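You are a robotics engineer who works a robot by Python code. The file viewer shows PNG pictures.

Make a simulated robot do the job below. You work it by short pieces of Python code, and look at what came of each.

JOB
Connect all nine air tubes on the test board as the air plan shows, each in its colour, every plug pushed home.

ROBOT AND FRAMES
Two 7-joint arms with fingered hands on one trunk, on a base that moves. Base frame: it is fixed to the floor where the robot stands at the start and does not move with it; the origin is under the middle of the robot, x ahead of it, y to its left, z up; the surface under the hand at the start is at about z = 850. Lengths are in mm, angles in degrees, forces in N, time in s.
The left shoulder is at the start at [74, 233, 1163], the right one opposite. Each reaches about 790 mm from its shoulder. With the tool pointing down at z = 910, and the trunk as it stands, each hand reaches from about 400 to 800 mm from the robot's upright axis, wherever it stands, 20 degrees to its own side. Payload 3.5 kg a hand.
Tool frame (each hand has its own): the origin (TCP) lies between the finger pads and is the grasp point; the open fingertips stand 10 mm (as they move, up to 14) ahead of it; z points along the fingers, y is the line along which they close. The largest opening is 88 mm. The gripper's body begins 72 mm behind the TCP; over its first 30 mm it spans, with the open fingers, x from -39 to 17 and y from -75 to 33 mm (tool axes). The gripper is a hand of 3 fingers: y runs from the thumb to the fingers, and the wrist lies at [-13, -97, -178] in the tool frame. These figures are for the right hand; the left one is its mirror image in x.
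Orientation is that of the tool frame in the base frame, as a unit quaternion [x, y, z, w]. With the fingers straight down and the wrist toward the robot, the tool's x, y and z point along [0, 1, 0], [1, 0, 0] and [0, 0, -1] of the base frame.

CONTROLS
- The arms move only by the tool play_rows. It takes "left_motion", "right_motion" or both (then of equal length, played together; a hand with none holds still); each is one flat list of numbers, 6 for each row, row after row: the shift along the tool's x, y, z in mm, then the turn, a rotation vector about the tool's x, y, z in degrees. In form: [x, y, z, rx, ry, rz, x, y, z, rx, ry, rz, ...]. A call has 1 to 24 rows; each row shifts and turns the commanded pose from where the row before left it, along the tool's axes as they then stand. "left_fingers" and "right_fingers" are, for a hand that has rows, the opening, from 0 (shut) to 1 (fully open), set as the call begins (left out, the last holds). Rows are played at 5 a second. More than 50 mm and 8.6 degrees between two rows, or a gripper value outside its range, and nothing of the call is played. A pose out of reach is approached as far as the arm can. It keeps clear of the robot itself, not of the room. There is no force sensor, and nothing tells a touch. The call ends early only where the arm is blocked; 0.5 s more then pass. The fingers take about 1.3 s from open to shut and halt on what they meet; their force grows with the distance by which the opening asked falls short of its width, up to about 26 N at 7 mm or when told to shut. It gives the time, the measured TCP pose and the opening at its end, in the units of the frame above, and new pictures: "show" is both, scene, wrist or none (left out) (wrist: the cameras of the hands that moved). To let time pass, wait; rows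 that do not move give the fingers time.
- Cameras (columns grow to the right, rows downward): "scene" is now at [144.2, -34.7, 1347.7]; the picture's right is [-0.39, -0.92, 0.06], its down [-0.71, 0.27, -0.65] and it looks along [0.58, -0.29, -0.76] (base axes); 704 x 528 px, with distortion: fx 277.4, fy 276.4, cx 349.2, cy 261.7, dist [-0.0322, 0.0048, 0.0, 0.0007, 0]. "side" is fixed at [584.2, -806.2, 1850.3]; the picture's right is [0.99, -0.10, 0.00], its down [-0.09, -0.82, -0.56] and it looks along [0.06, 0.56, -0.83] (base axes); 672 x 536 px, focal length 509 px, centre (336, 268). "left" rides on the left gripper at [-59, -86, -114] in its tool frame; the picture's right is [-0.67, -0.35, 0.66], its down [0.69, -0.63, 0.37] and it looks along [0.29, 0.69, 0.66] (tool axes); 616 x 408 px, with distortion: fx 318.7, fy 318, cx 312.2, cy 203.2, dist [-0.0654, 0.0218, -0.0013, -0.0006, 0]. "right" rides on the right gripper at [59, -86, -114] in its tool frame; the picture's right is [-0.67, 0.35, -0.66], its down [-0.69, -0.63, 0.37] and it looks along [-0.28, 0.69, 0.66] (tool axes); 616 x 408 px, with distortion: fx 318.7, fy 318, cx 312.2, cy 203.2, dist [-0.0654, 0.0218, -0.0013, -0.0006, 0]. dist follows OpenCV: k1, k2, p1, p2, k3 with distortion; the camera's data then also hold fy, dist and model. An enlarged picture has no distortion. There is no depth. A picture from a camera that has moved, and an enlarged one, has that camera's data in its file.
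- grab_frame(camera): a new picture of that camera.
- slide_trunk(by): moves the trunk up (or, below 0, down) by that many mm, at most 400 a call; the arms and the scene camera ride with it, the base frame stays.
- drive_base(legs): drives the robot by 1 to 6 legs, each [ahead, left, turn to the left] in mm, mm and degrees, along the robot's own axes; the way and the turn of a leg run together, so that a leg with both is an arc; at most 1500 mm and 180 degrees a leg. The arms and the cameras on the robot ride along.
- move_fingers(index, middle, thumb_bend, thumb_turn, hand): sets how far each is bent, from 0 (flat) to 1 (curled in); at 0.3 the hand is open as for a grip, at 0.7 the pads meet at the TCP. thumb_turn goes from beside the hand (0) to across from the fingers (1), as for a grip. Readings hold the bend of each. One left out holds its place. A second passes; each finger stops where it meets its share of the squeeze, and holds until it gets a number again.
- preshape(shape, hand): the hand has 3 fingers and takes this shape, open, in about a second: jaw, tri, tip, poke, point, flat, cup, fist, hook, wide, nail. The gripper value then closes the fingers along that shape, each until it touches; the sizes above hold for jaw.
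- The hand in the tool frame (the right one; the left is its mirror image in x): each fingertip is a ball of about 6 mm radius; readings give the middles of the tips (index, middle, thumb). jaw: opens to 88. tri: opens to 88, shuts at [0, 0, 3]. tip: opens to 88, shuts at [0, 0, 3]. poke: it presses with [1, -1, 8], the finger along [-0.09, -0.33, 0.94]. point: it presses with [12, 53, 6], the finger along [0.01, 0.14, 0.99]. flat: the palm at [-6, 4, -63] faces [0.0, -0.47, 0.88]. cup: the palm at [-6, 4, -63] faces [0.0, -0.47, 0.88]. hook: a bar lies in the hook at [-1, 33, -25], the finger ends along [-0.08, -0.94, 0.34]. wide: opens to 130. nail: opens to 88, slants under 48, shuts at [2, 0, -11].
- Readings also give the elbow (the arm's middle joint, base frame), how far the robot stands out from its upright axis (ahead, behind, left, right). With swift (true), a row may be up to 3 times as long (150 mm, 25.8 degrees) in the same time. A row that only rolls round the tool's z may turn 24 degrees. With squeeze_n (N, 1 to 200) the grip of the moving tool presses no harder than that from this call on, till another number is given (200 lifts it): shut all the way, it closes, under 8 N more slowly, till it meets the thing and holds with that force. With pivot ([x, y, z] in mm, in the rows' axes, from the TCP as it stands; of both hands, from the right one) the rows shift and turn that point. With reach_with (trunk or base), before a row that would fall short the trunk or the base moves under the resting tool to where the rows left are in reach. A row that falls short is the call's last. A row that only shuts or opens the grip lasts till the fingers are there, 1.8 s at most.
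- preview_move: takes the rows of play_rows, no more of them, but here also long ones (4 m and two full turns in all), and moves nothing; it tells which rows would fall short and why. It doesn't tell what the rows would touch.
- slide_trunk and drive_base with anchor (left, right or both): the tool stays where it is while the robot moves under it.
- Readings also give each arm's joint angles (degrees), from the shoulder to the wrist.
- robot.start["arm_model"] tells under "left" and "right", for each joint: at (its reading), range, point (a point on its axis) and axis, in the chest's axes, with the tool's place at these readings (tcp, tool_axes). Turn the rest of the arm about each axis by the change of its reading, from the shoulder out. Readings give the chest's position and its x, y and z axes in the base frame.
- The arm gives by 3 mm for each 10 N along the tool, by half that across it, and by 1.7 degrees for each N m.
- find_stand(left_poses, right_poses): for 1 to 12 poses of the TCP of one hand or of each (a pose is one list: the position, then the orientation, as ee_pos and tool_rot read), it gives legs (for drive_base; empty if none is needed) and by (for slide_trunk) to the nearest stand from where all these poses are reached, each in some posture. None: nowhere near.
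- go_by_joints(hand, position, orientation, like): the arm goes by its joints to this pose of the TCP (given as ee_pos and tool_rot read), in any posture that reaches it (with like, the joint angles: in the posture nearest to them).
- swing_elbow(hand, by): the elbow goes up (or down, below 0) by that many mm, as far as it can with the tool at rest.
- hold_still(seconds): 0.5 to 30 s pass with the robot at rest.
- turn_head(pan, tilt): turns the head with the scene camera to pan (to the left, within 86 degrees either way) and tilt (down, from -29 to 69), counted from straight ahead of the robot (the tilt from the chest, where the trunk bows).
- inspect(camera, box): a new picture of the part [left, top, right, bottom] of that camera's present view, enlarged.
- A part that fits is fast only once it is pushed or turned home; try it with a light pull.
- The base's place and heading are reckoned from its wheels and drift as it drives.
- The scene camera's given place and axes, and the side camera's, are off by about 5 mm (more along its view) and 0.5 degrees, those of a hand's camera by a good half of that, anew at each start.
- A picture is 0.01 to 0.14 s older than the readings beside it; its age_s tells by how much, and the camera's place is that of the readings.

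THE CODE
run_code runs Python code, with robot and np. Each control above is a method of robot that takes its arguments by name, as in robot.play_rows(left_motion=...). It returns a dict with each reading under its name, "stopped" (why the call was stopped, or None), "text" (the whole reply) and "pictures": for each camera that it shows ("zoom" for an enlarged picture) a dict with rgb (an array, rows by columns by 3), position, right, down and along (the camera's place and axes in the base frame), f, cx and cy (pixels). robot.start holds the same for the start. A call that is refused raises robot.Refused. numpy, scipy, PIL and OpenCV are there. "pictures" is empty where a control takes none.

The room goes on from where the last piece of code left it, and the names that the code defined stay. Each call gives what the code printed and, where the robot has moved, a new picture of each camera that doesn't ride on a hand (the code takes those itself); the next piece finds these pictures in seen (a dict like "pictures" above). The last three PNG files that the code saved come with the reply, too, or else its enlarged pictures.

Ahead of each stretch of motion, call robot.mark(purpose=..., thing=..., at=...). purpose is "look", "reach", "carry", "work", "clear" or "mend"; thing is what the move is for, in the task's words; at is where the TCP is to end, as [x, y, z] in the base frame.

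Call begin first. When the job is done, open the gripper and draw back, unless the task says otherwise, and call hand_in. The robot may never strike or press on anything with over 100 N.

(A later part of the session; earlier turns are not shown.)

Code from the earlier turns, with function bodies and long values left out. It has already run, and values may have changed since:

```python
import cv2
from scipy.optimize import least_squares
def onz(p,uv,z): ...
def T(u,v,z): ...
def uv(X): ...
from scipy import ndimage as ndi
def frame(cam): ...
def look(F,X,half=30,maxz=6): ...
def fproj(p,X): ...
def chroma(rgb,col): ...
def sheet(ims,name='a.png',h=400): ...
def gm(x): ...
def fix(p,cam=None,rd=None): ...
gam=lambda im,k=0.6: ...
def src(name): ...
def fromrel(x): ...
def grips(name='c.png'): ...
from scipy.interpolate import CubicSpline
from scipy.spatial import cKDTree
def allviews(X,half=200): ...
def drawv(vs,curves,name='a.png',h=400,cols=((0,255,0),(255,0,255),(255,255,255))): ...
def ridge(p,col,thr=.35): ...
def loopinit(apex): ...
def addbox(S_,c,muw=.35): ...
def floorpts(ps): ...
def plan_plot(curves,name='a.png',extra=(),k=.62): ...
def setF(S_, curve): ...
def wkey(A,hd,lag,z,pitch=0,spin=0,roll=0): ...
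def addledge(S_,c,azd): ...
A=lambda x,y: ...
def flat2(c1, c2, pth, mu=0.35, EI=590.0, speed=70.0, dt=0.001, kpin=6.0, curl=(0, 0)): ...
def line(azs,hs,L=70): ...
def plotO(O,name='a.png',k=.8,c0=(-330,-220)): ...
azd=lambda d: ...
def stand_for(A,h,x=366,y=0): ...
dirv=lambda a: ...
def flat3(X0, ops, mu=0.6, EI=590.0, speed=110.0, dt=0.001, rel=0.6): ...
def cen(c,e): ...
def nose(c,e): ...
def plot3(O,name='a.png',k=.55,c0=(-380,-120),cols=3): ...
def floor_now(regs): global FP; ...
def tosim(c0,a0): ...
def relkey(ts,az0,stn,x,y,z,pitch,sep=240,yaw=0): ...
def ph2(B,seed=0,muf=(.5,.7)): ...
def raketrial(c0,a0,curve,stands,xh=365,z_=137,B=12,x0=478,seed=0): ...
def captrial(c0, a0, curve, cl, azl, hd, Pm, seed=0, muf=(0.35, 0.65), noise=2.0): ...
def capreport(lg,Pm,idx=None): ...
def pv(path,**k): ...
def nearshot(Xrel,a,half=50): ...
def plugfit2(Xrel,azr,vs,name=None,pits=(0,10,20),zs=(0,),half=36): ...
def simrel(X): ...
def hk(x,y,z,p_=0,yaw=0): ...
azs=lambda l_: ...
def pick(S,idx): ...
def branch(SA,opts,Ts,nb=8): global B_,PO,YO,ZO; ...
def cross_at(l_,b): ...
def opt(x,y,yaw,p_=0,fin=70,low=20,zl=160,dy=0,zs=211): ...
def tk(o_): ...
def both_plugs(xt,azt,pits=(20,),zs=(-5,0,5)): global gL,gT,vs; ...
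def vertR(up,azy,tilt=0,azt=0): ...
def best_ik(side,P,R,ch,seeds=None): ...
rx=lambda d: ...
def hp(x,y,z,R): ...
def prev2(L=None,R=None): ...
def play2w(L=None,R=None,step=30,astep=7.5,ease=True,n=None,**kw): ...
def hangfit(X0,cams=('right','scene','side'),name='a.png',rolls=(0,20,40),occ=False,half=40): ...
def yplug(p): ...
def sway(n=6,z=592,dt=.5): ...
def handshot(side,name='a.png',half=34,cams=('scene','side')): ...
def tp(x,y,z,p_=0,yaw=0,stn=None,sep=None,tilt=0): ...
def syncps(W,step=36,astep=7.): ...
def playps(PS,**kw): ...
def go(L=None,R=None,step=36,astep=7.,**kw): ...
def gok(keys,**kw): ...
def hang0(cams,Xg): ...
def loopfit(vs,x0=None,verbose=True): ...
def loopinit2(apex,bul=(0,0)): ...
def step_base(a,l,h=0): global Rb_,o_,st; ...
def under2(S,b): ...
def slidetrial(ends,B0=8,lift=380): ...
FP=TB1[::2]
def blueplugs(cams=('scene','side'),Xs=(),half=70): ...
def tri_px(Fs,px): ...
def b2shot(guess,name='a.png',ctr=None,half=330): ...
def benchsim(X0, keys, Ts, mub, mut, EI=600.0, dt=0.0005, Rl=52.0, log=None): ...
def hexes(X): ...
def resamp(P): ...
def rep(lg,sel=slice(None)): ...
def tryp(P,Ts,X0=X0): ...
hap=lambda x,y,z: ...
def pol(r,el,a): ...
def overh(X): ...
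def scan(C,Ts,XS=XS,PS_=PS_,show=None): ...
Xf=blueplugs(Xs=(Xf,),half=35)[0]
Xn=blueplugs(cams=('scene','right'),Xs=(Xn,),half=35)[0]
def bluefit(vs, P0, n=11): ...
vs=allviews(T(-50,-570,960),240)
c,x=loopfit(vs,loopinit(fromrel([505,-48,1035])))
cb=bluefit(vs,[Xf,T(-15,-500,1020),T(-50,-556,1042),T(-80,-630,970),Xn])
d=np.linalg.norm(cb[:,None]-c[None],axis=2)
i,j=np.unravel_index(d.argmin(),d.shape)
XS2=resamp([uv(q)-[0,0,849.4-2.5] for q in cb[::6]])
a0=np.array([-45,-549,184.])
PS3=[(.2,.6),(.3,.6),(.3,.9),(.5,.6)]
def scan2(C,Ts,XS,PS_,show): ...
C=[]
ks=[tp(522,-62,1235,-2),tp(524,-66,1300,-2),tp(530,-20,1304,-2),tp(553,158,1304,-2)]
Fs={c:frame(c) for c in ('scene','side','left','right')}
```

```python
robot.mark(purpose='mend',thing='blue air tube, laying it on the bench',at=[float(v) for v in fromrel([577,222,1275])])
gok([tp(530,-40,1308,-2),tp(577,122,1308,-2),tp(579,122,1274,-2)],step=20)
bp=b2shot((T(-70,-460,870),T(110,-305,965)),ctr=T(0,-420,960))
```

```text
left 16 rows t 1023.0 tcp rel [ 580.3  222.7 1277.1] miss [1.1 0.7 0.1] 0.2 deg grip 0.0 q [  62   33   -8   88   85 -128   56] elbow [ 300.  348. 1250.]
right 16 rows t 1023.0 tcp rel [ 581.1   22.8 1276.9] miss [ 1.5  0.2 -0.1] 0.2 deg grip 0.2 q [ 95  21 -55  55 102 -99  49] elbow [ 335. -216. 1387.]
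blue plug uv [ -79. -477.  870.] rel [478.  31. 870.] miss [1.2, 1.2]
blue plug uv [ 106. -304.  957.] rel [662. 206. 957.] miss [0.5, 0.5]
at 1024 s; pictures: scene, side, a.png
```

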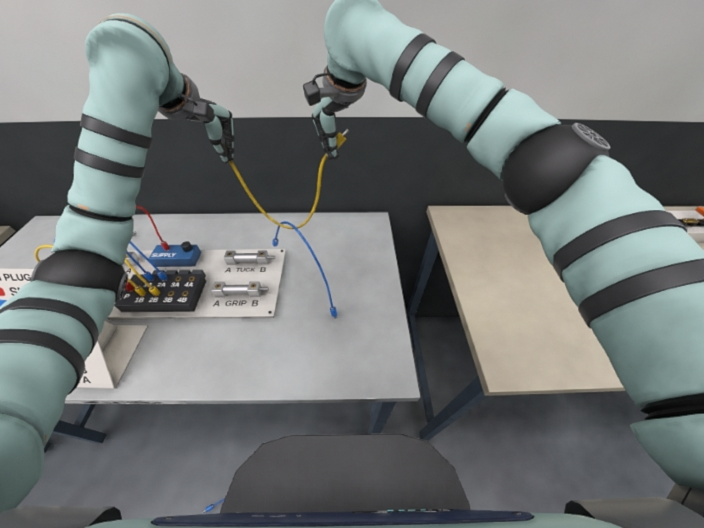

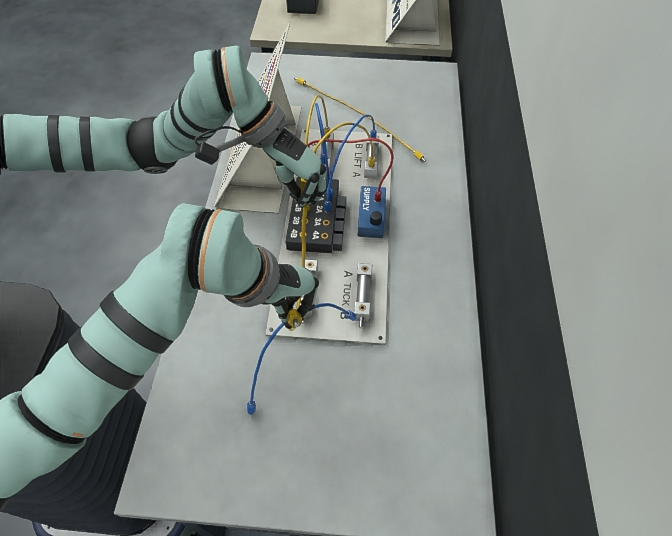

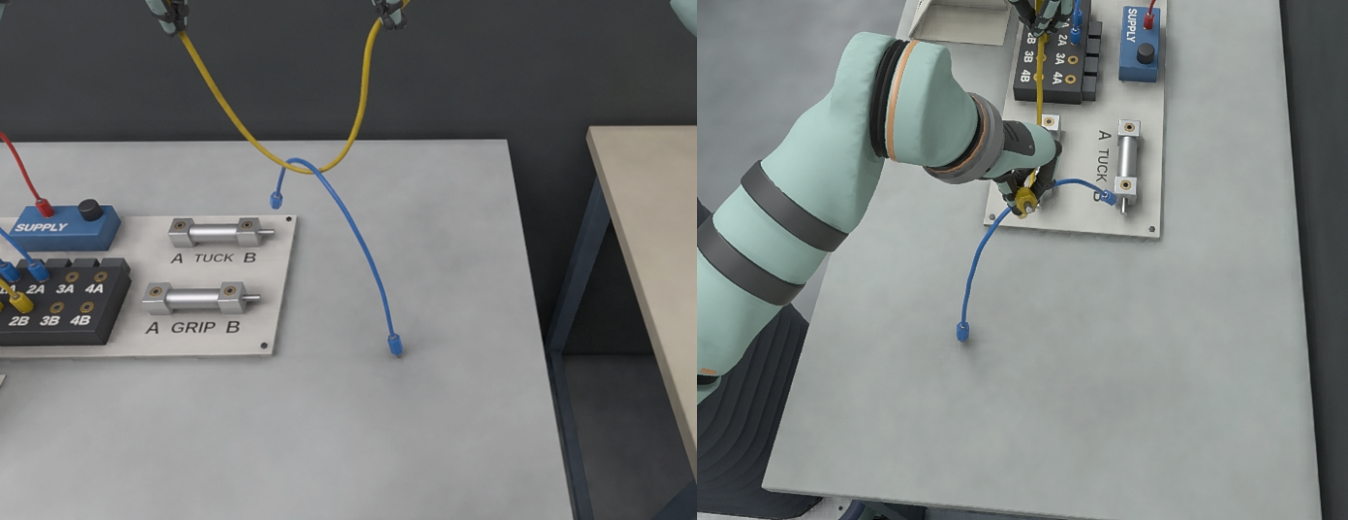

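```python
gok([tp(605,70,1268,-2,yaw=-7),tp(613,10,1258,-2,yaw=-15),tp(615,6,1225,-2,yaw=-15)],step=16)
bp=b2shot((T(-110,-490,868),T(175,-500,890)),ctr=T(0,-480,960))
```

```text
left 14 rows t 1028.2 tcp rel [ 639.7  103.  1228. ] miss [-1.4  0.5  0. ] 0.4 deg grip 0.0 q [  70   20  -15   64   71 -104   31] elbow [ 324.  266. 1263.]
right 14 rows t 1028.2 tcp rel [ 588.1  -90.1 1228.4] miss [-1.8  0.3  0.4] 0.4 deg grip 0.2 q [  85   36  -57   72   99 -100   62] elbow [ 326. -311. 1355.]
blue plug uv [nan nan nan] rel [nan nan nan] miss [nan, nan]
blue plug uv [ 157. -520.  894.] rel [714.  -9. 894.] miss [0.6, 0.6]
at 1029 s; pictures: scene, side, a.png
```

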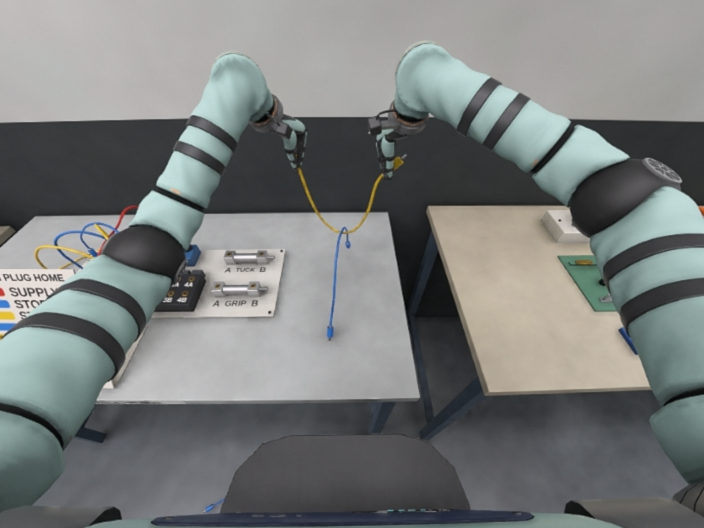

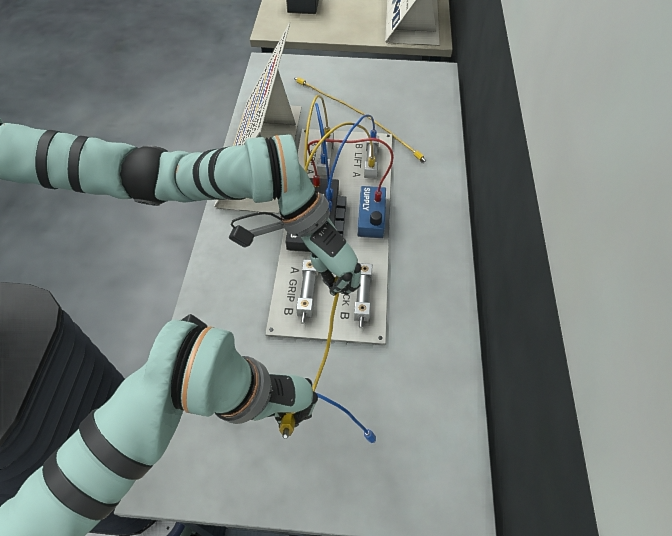

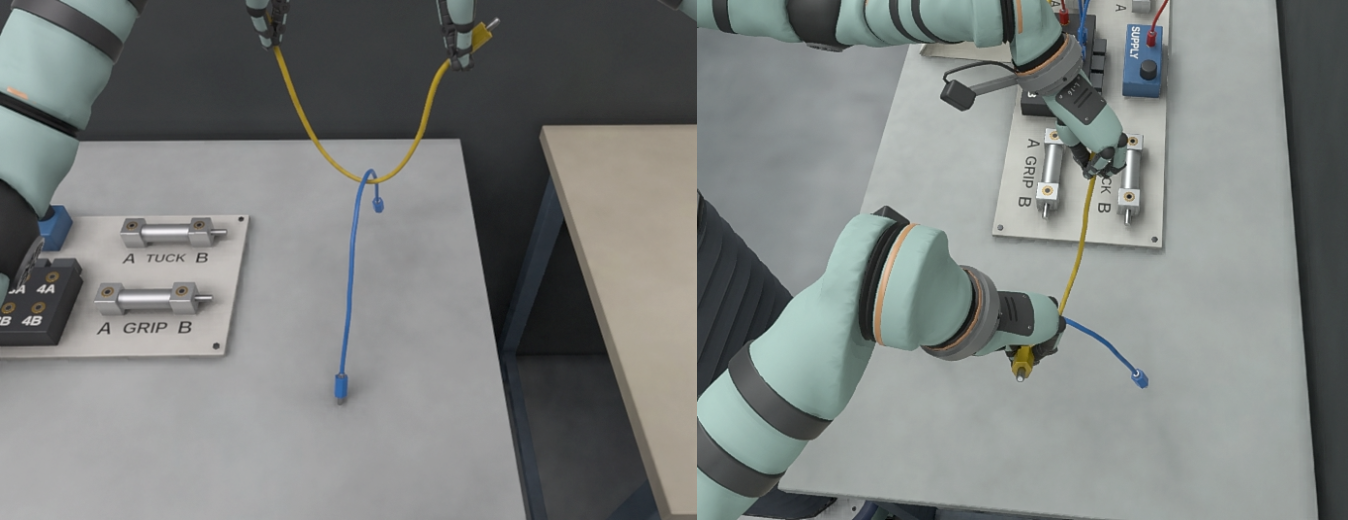

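```python
ks=[tp(618,8,1150,-2,yaw=-8),tp(622,10,1026,-2,yaw=0)]
gok(ks,step=20)
Fs={c:frame(c) for c in ('scene','side','left','right')}
sheet([gam(look(Fs['scene'],T(-20,-490,860),300)['rgb'],.8),gam(look(Fs['side'],T(0,-490,860),330)['rgb'],.8)],'a.png',520)
sheet([gam(Fs['left']['rgb'],.7),gam(Fs['right']['rgb'],.7)],'b.png',440)
```

```text
left 14 rows t 1032.2 tcp rel [ 621.   108.2 1027.5] miss [-1.5 -1.6 -1.5] 0.7 deg grip 0.0 q [ 49  16 -24  68  46 -81  38] elbow [ 269.  272. 1156.]
right 14 rows t 1032.2 tcp rel [ 625.3  -88.9 1029.3] miss [2.7 0.3 0.3] 0.6 deg grip 0.2 q [ 69  23 -57  50  82 -70  24] elbow [ 320. -270. 1247.]
at 1032 s; pictures: scene, side, a.png, b.png
```

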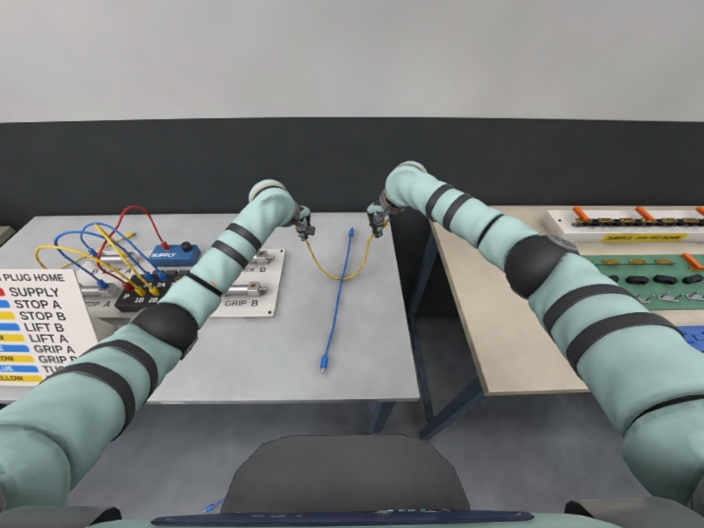

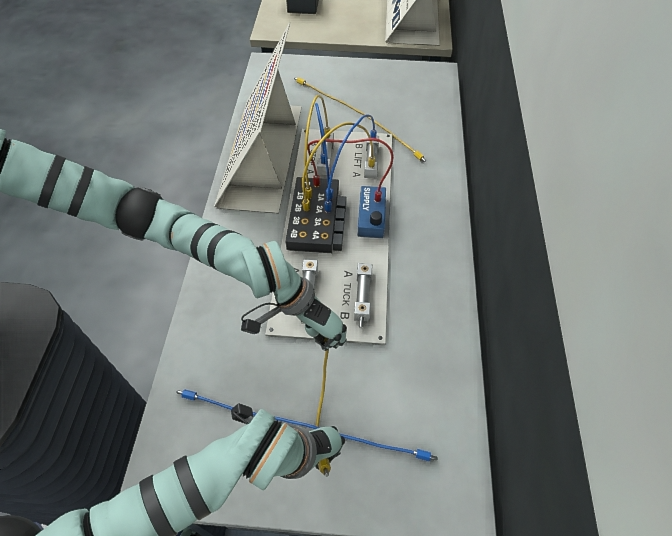

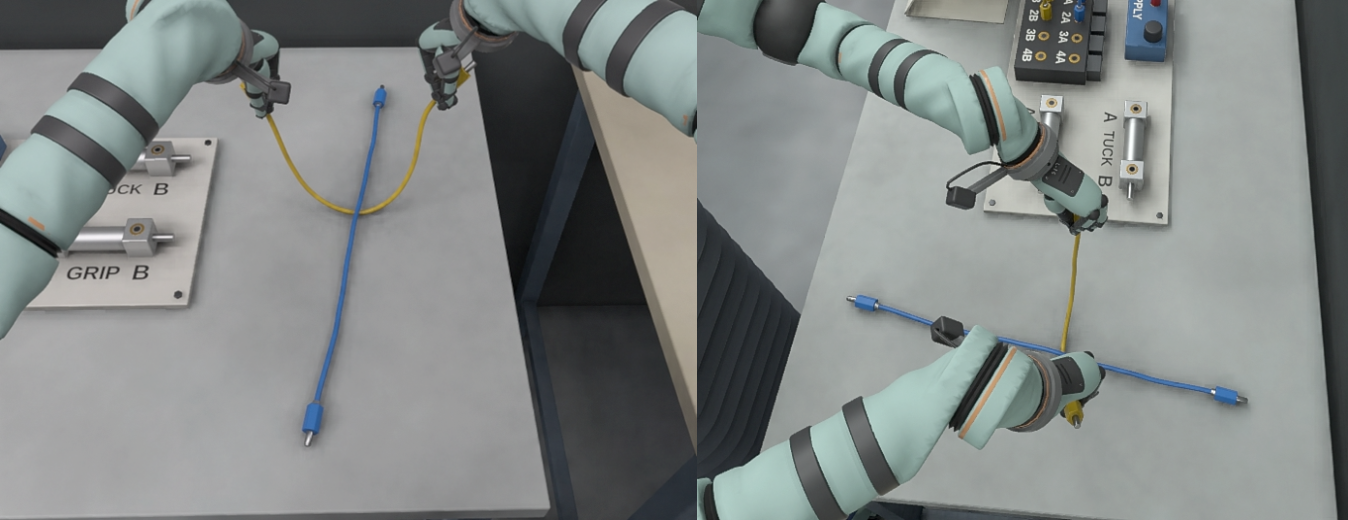

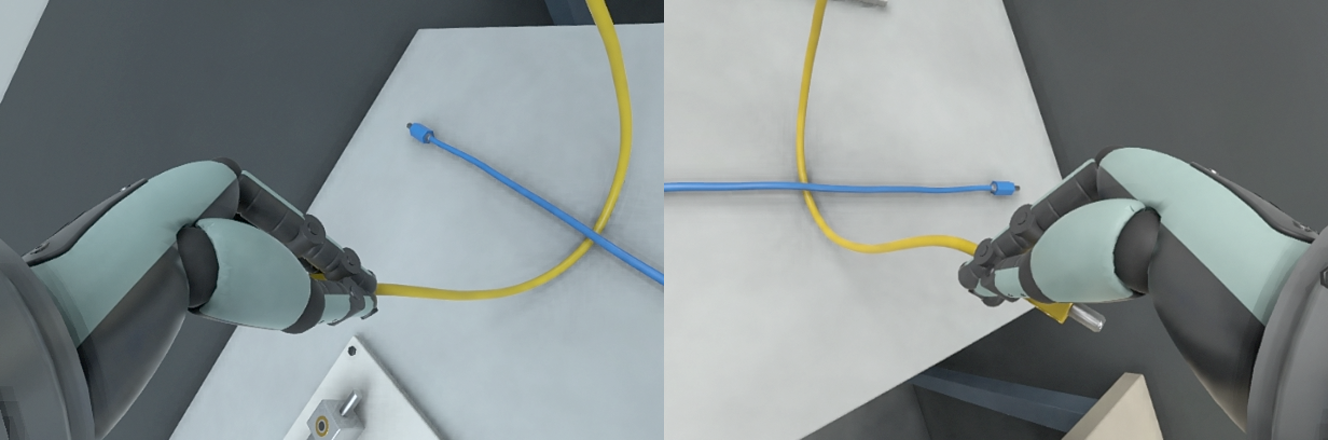

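```python
def b2flat(n_uv,f_uv,name='a.png',ctr=None):
    Fs={c:frame(c) for c in ('scene','side')};out=[]
    for q in (n_uv,f_uv):
        o=[]
        for c in ('scene','side'):
            p=look(Fs[c],T(q[0],q[1],857),90)
            if p is None: continue
            ch=cv2.GaussianBlur(chroma(p['rgb'],'b'),(0,0),1.);d=ndi.distance_transform_edt(ch>.3)
            if d.max()<1: continue
            y,x=np.nonzero(d>d.max()*.85);o.append(np.r_[uv(onz(p,(x.mean(),y.mean()),857))[:2],d.max()*((T(q[0],q[1],857)-p['position'])@p['along'])/p['f']].round())
        out.append(o)
    print('near',out[0],'far',out[1])
    ctr=T(-60,-490,860) if ctr is None else ctr
    sheet([gam(look(Fs['scene'],ctr,300)['rgb'],.8),gam(look(Fs['side'],ctr,330)['rgb'],.8)],name,520);return out
o=b2flat((-200,-475),(260,-545))
vs=allviews(T(50,-500,900),200);c,x=loopfit(vs,loopinit(fromrel([610,8,856])))
gok([tp(605,12,1018,-2),tp(500,24,1018,-2)],step=20)
o=b2flat((-220,-475),(240,-545))
vs=allviews(T(-50,-490,900),200);c,x=loopfit(vs,loopinit(fromrel([500,20,853])))
```

```text
near [array([-208., -455.,    9.]), array([-212., -455.,    9.])] far [array([ 263., -533.,    9.]), array([ 258., -534.,    9.])]
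loop (robot frame): [[623, 108, 1025], [618, 92, 955], [614, 66, 889], [610, 42, 864], [608, 10, 856], [607, -20, 870], [608, -41, 899], [615, -59, 969], [633, -80, 1030]] lowest [608.  16. 855.] len 425 seen [51, 49, 56, 28]
left 10 rows t 1034.7 tcp rel [ 501.8  124.7 1020.8] miss [ 1.6  0.6 -0.2] 0.5 deg grip 0.0 q [  29   19  -24  104   46 -100   52] elbow [ 189.  313. 1086.]
right 10 rows t 1034.7 tcp rel [ 500.3  -75.2 1020.1] miss [-0.4  0.4 -0.9] 0.2 deg grip 0.2 q [ 58  37 -62  93  73 -81  55] elbow [ 284. -352. 1222.]
near [array([-209., -455.,    9.]), array([-214., -455.,    9.])] far [array([ 263., -533.,    9.]), array([ 257., -533.,    9.])]
loop (robot frame): [[504, 124, 1018], [506, 108, 949], [528, 81, 886], [536, 55, 864], [538, 22, 857], [531, -8, 868], [519, -29, 892], [500, -45, 960], [508, -66, 1021]] lowest [538.  29. 857.] len 424 seen [51, 48, 51, 43]
at 1035 s; pictures: scene, side, a.png
```

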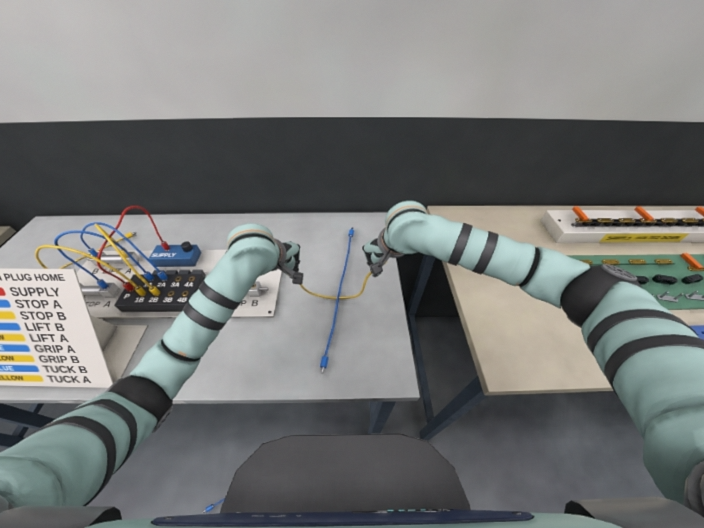

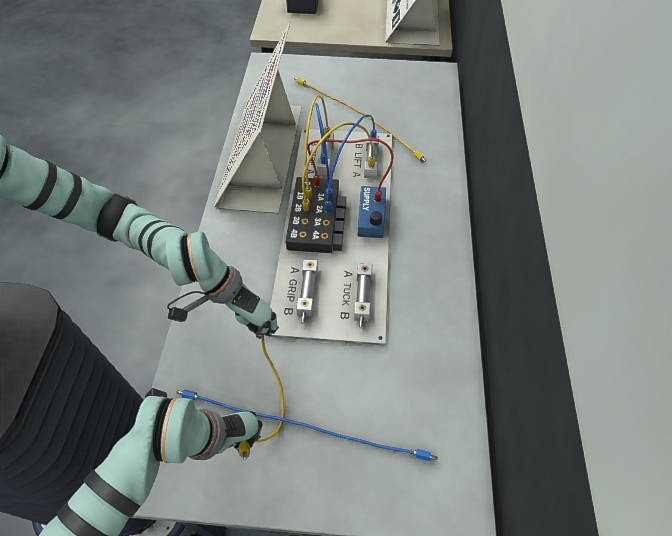

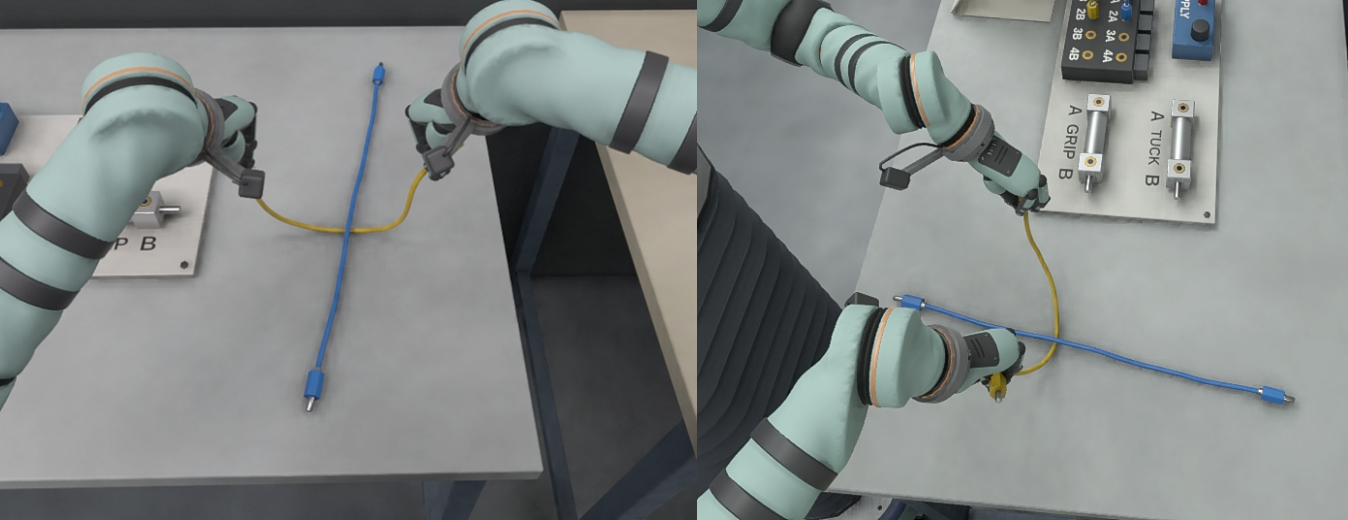

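```python
robot.mark(purpose='mend',thing='blue air tube, sliding its end over the front edge',at=[float(v) for v in fromrel([250,150,1018])])
step_base(-250,27,0)
o=b2flat((-250,-455),(220,-530),ctr=T(-150,-480,860))
vs=allviews(T(-240,-460,900),200);c,x=loopfit(vs,loopinit(fromrel([560,20,857])))
handshot('left','b.png')
```

```text
t 1037.1 [-808.64 -476.39   -0.37] None
near [array([-300., -451.,    9.]), array([-305., -452.,    9.])] far [array([ 173., -517.,    9.]), array([ 168., -520.,    9.])]
loop (robot frame): [[503, 126, 1020], [507, 108, 931], [516, 46, 876], [511, 2, 878], [501, -31, 901], [495, -46, 942], [502, -51, 984], [498, -83, 1044], [508, -68, 1022]] lowest [515.  28. 874.] len 484 seen [38, 39, 38, 24]
at 1037 s; pictures: scene, side, a.png, b.png
```

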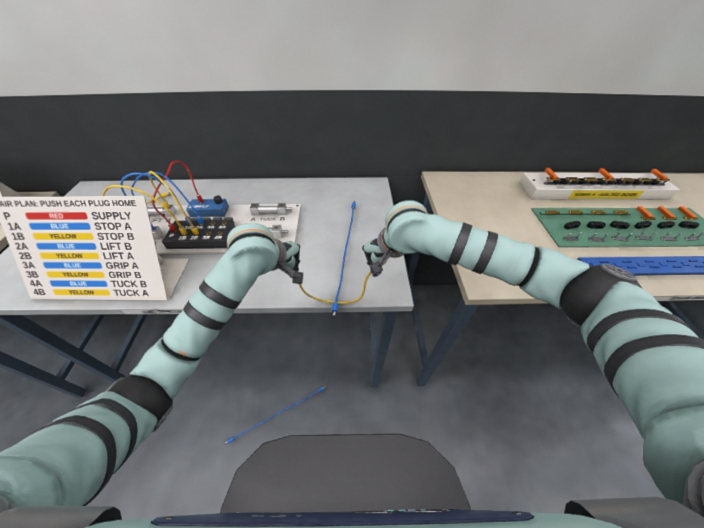

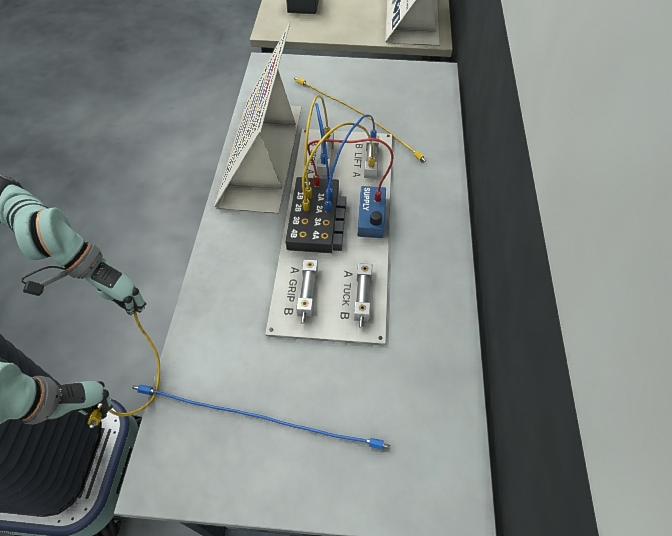

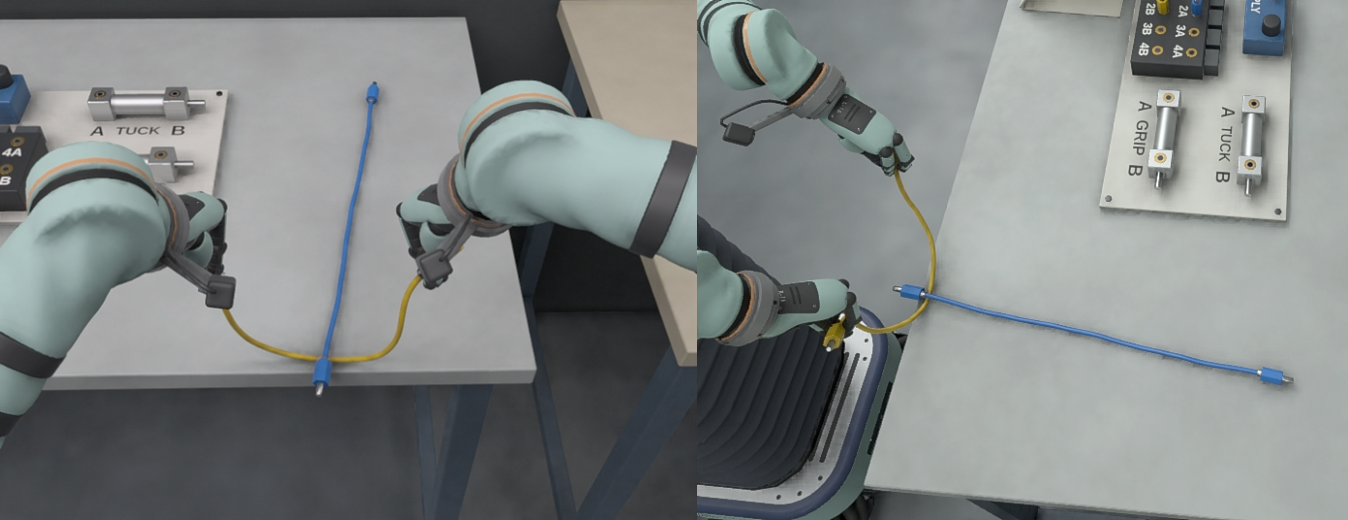

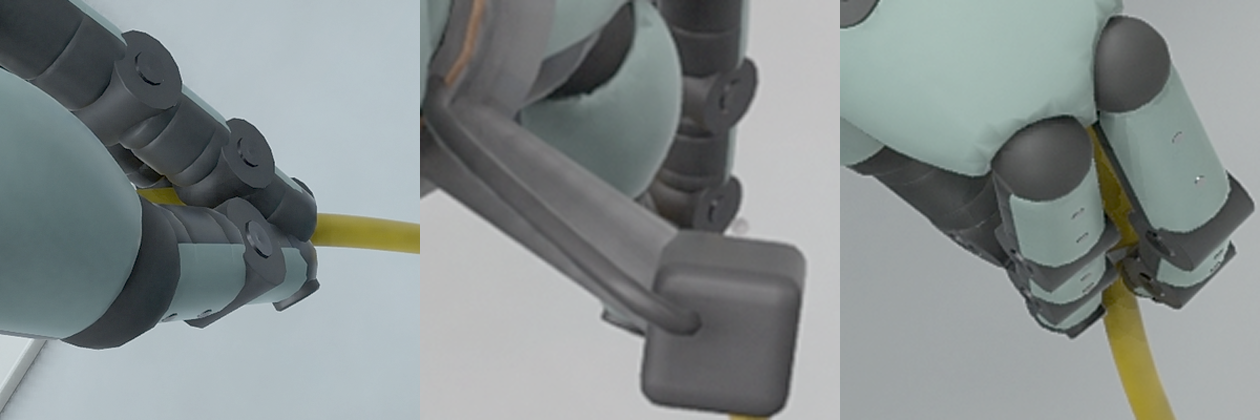

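```python
gok([tp(448,24,1018,-2)],step=14)
o=b2flat((-355,-450),(120,-515),ctr=T(-200,-480,860))
```

```text
left 7 rows t 1039.1 tcp rel [ 448.2  121.5 1019.3] miss [ 0.2 -2.4 -1.7] 0.2 deg grip 0.0 q [  21   19  -25  115   46 -106   56] elbow [ 149.  318. 1066.]
right 7 rows t 1039.1 tcp rel [ 447.9  -75.2 1020.4] miss [-0.2  0.4 -0.6] 0.5 deg grip 0.2 q [ 56  41 -63 106  72 -86  66] elbow [ 271. -377. 1218.]
near [array([-405., -454.,    9.]), array([-402., -457.,    9.])] far [array([  73., -503.,    9.]), array([  70., -505.,    9.])]
at 1039 s; pictures: scene, side, a.png
```

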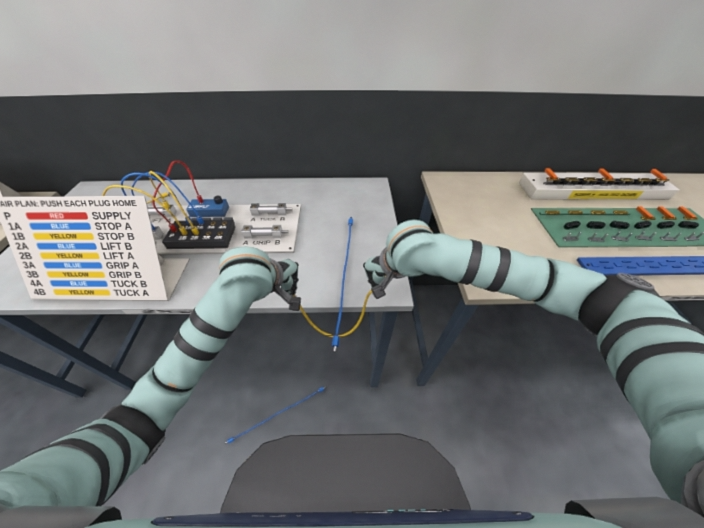

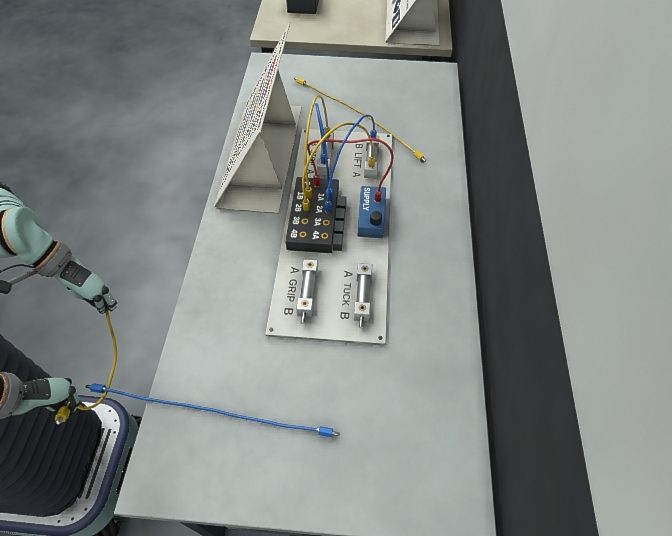

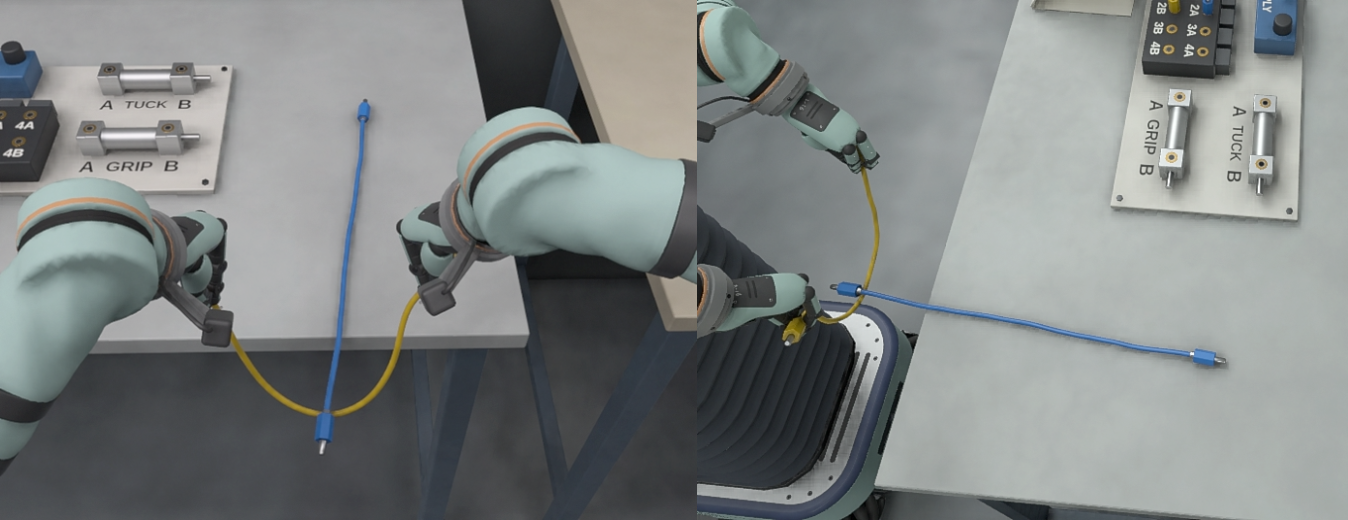

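```python
gok([tp(460,26,1036,-2),tp(520,24,1036,-2)],step=14)
o=b2flat((-355,-450),(120,-515),ctr=T(-200,-480,860))
```

```text
left 9 rows t 1041.3 tcp rel [ 520.3  124.8 1039.1] miss [0.7 0.9 0.1] 0.2 deg grip 0.0 q [  32   19  -22  101   48 -101   50] elbow [ 203.  306. 1098.]
right 9 rows t 1041.3 tcp rel [ 520.3  -77.4 1038.8] miss [ 0.  -1.8 -0.2] 0.7 deg grip 0.2 q [ 61  36 -60  89  76 -81  53] elbow [ 290. -350. 1234.]
near [array([-328., -450.,    9.]), array([-351., -445.,    9.])] far [array([ 132., -507.,    9.]), array([ 129., -510.,    9.])]
at 1042 s; pictures: scene, side, a.png
```

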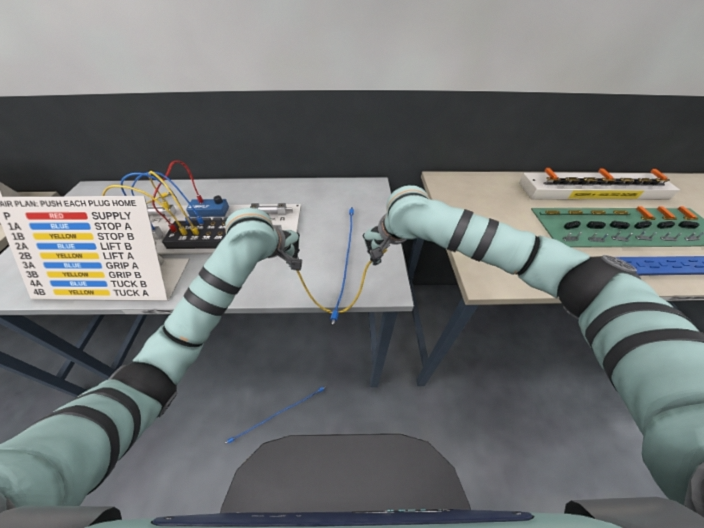

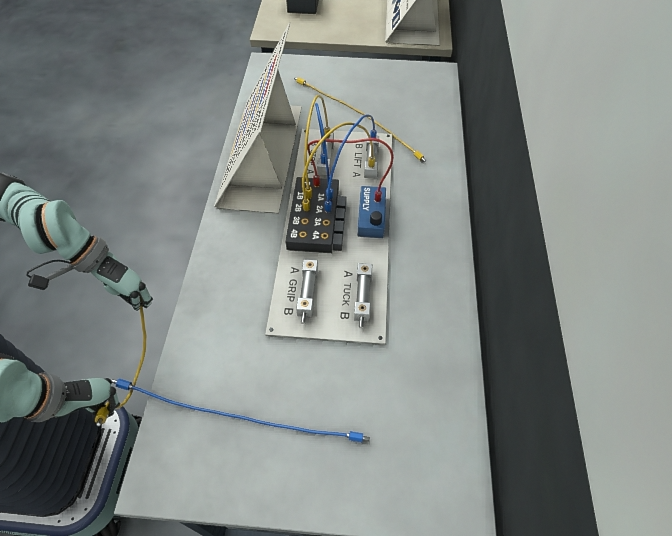

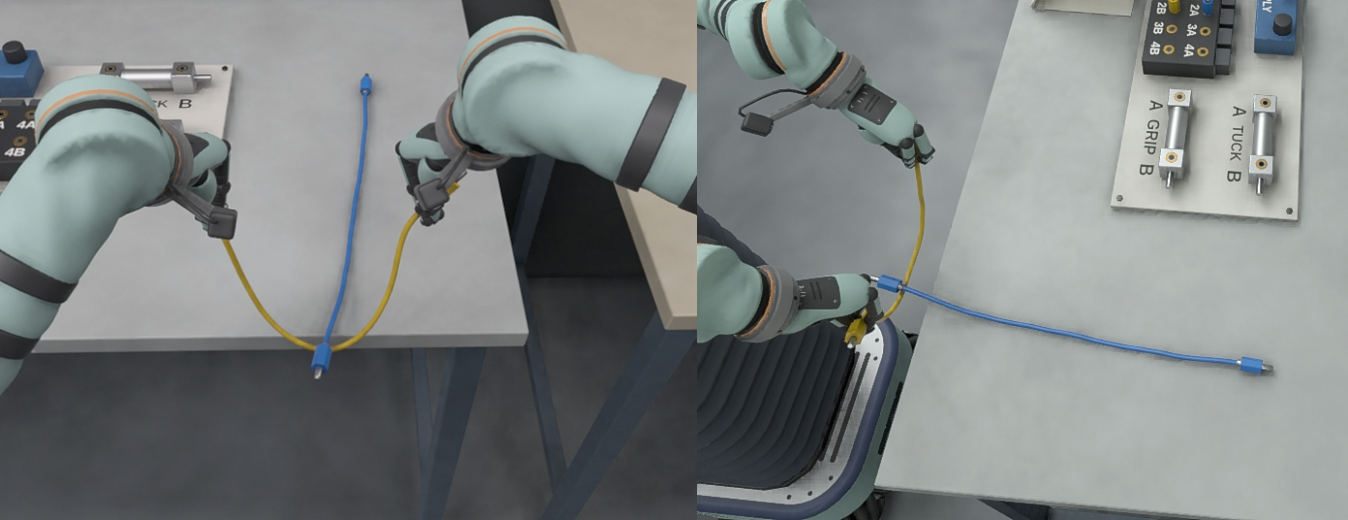

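```python
robot.mark(purpose='clear',thing='blue air tube, left lying with one end over the edge',at=[float(v) for v in fromrel([430,124,975])])
gok([tp(500,24,1018,-2),tp(494,24,975,-2),tp(430,24,972,-2)],step=16)
o=b2flat((-355,-450),(120,-515),ctr=T(-200,-480,860))
grips('b.png')
```

```text
left 12 rows t 1044.8 tcp rel [428.5 124.2 976. ] miss [-1.1  0.4  1. ] 0.3 deg grip 0.0 q [ 15  20 -28 114  38 -97  52] elbow [ 120.  324. 1055.]
right 12 rows t 1044.8 tcp rel [429.8 -76.  976.6] miss [-0.4 -0.4  1.6] 0.3 deg grip 0.2 q [ 50  39 -65 106  64 -83  65] elbow [ 259. -375. 1188.]
near [array([-349., -452.,    9.]), array([-339., -458.,    9.])] far [array([ 132., -507.,    9.]), array([ 129., -510.,    9.])]
left 0.0 [0.72, 0.68, 0.7, 1.0] [[-6.2, -3.1, 2.4], [4.9, 4.2, 6.0], [-1.3, -6.9, 3.9]]
right 0.2 [0.71, 0.71, 0.32, 1.0] [[6.7, -2.2, 1.5], [-6.9, 0.0, 5.4], [-0.5, -0.3, 2.8]]
at 1045 s; pictures: scene, side, a.png, b.png
```

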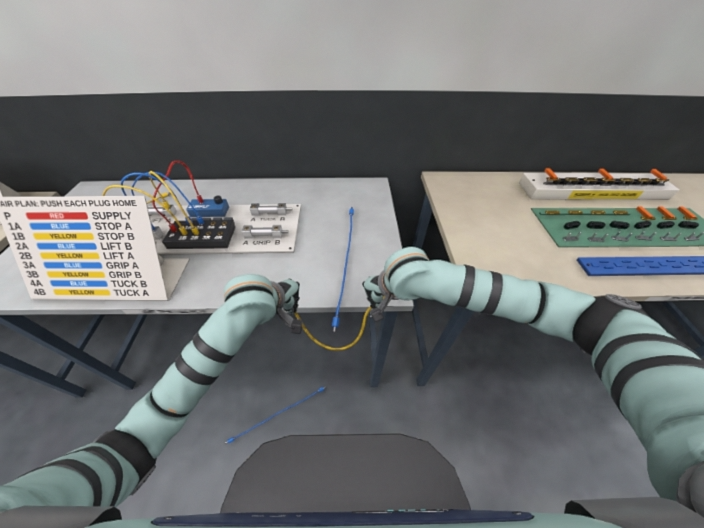

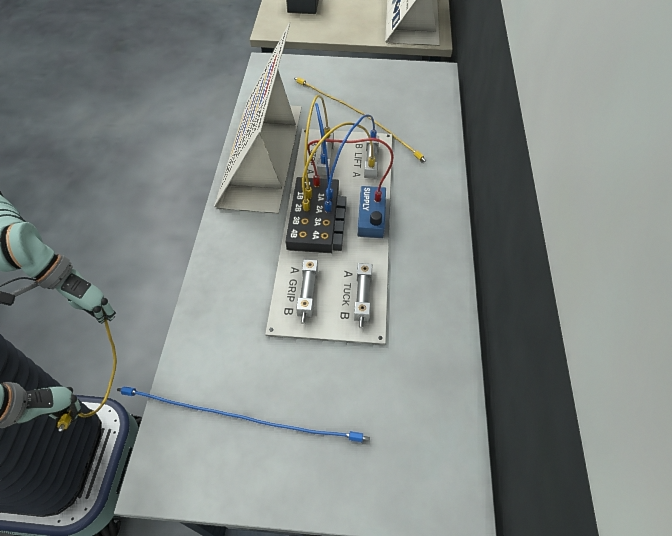

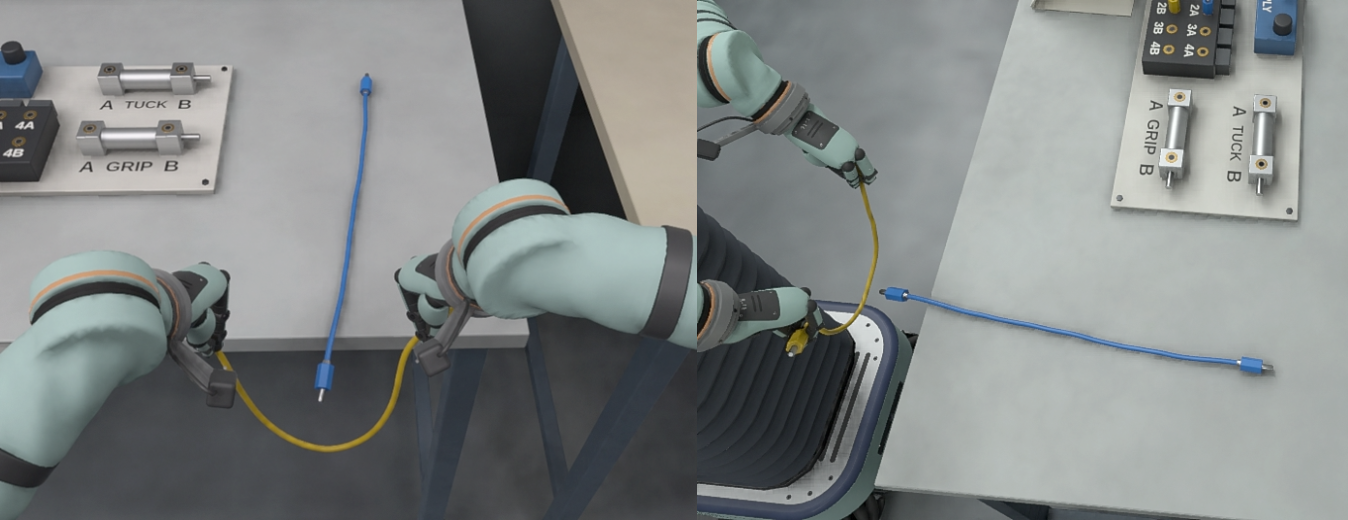

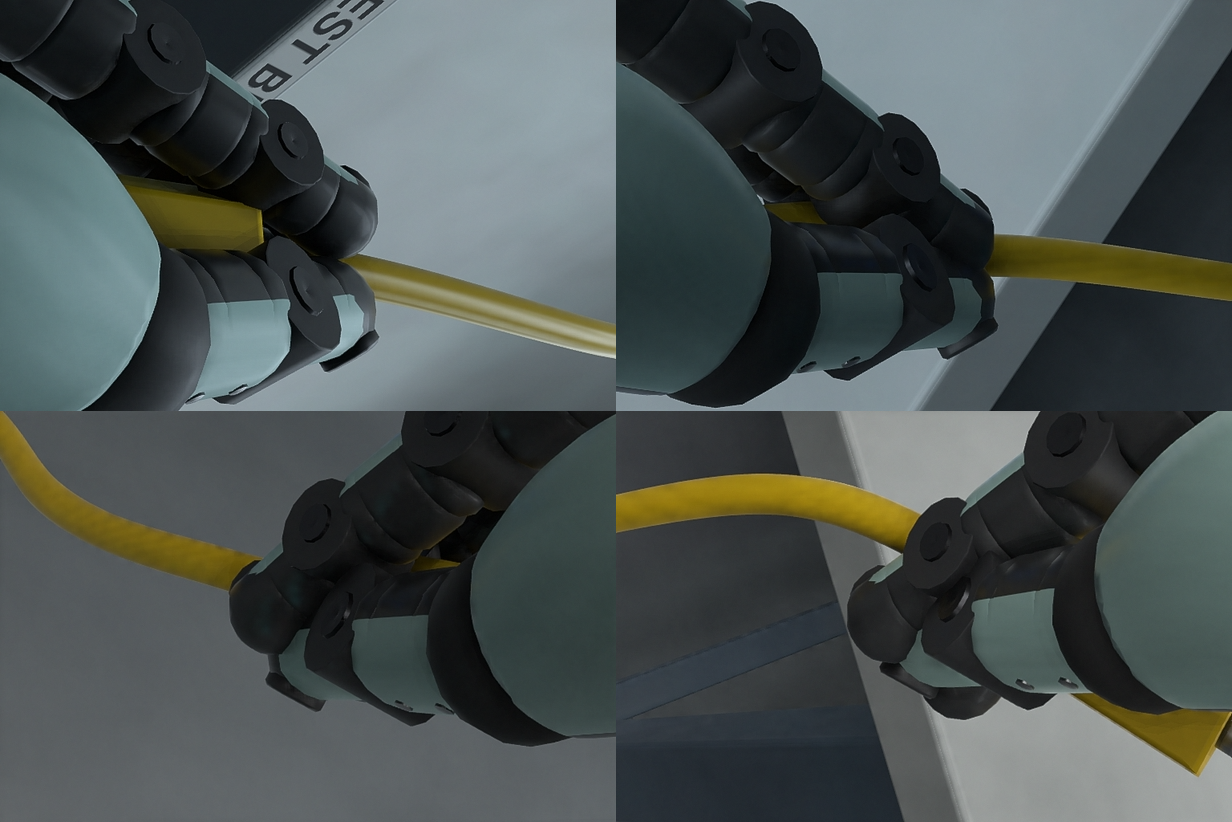

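```python
F=frame('scene')
p1=fix(robot.inspect(camera='scene',box=[0,290,220,455])['pictures']['zoom'],'scene')
p2=fix(robot.inspect(camera='scene',box=[200,290,480,500])['pictures']['zoom'],'scene')
sheet([gam(p1['rgb'],.6),gam(p2['rgb'],.6)],'a.png',520)
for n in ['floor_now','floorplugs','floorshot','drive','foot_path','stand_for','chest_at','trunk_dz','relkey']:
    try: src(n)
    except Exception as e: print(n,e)
print(FP if not callable(FP) else 'f')
```

```text
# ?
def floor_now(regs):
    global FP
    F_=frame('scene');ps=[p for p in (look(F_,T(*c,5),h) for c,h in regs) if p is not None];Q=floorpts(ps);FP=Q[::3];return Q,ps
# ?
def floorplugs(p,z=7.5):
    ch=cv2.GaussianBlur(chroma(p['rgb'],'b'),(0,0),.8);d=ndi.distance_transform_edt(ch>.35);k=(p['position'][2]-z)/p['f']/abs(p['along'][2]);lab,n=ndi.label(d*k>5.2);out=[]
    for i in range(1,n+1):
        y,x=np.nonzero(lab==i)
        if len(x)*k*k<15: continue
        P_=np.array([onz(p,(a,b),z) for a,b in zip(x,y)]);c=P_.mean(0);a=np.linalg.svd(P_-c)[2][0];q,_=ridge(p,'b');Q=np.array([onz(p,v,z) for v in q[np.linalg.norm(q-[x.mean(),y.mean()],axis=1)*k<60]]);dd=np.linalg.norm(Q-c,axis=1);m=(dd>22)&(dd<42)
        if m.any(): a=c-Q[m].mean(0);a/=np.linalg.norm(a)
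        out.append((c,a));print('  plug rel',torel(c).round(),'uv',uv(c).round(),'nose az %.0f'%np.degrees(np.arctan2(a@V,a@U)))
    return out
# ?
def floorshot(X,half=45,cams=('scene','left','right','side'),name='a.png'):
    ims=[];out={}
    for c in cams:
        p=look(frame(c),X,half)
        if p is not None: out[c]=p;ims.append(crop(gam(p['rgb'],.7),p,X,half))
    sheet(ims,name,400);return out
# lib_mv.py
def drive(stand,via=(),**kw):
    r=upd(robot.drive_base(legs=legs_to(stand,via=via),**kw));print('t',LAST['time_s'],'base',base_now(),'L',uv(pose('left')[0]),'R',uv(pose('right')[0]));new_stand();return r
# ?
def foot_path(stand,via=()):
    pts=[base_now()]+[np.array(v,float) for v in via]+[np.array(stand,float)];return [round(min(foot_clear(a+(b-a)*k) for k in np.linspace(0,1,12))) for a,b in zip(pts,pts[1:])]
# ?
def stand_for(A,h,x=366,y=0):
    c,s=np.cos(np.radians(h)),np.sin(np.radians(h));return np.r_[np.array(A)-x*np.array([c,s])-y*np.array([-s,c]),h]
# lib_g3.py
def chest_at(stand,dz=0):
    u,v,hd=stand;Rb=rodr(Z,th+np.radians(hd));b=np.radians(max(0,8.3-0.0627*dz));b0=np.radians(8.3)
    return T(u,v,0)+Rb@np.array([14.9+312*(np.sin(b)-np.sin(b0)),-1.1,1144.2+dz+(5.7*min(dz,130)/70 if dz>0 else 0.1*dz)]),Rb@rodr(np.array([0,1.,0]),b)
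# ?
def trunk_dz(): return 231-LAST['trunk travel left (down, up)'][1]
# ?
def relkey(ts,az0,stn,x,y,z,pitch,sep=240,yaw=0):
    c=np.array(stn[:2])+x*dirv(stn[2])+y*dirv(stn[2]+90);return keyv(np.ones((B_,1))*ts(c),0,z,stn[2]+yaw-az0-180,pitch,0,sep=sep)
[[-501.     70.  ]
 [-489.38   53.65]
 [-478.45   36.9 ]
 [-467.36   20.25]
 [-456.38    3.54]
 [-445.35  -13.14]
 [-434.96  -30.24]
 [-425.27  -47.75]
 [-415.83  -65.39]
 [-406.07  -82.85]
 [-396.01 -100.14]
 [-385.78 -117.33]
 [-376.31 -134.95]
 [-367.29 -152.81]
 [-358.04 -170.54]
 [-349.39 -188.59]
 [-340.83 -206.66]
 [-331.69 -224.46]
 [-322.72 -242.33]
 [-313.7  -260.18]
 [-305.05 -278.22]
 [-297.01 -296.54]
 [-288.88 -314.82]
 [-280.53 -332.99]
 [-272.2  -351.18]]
at 1045 s; pictures: a.png
```

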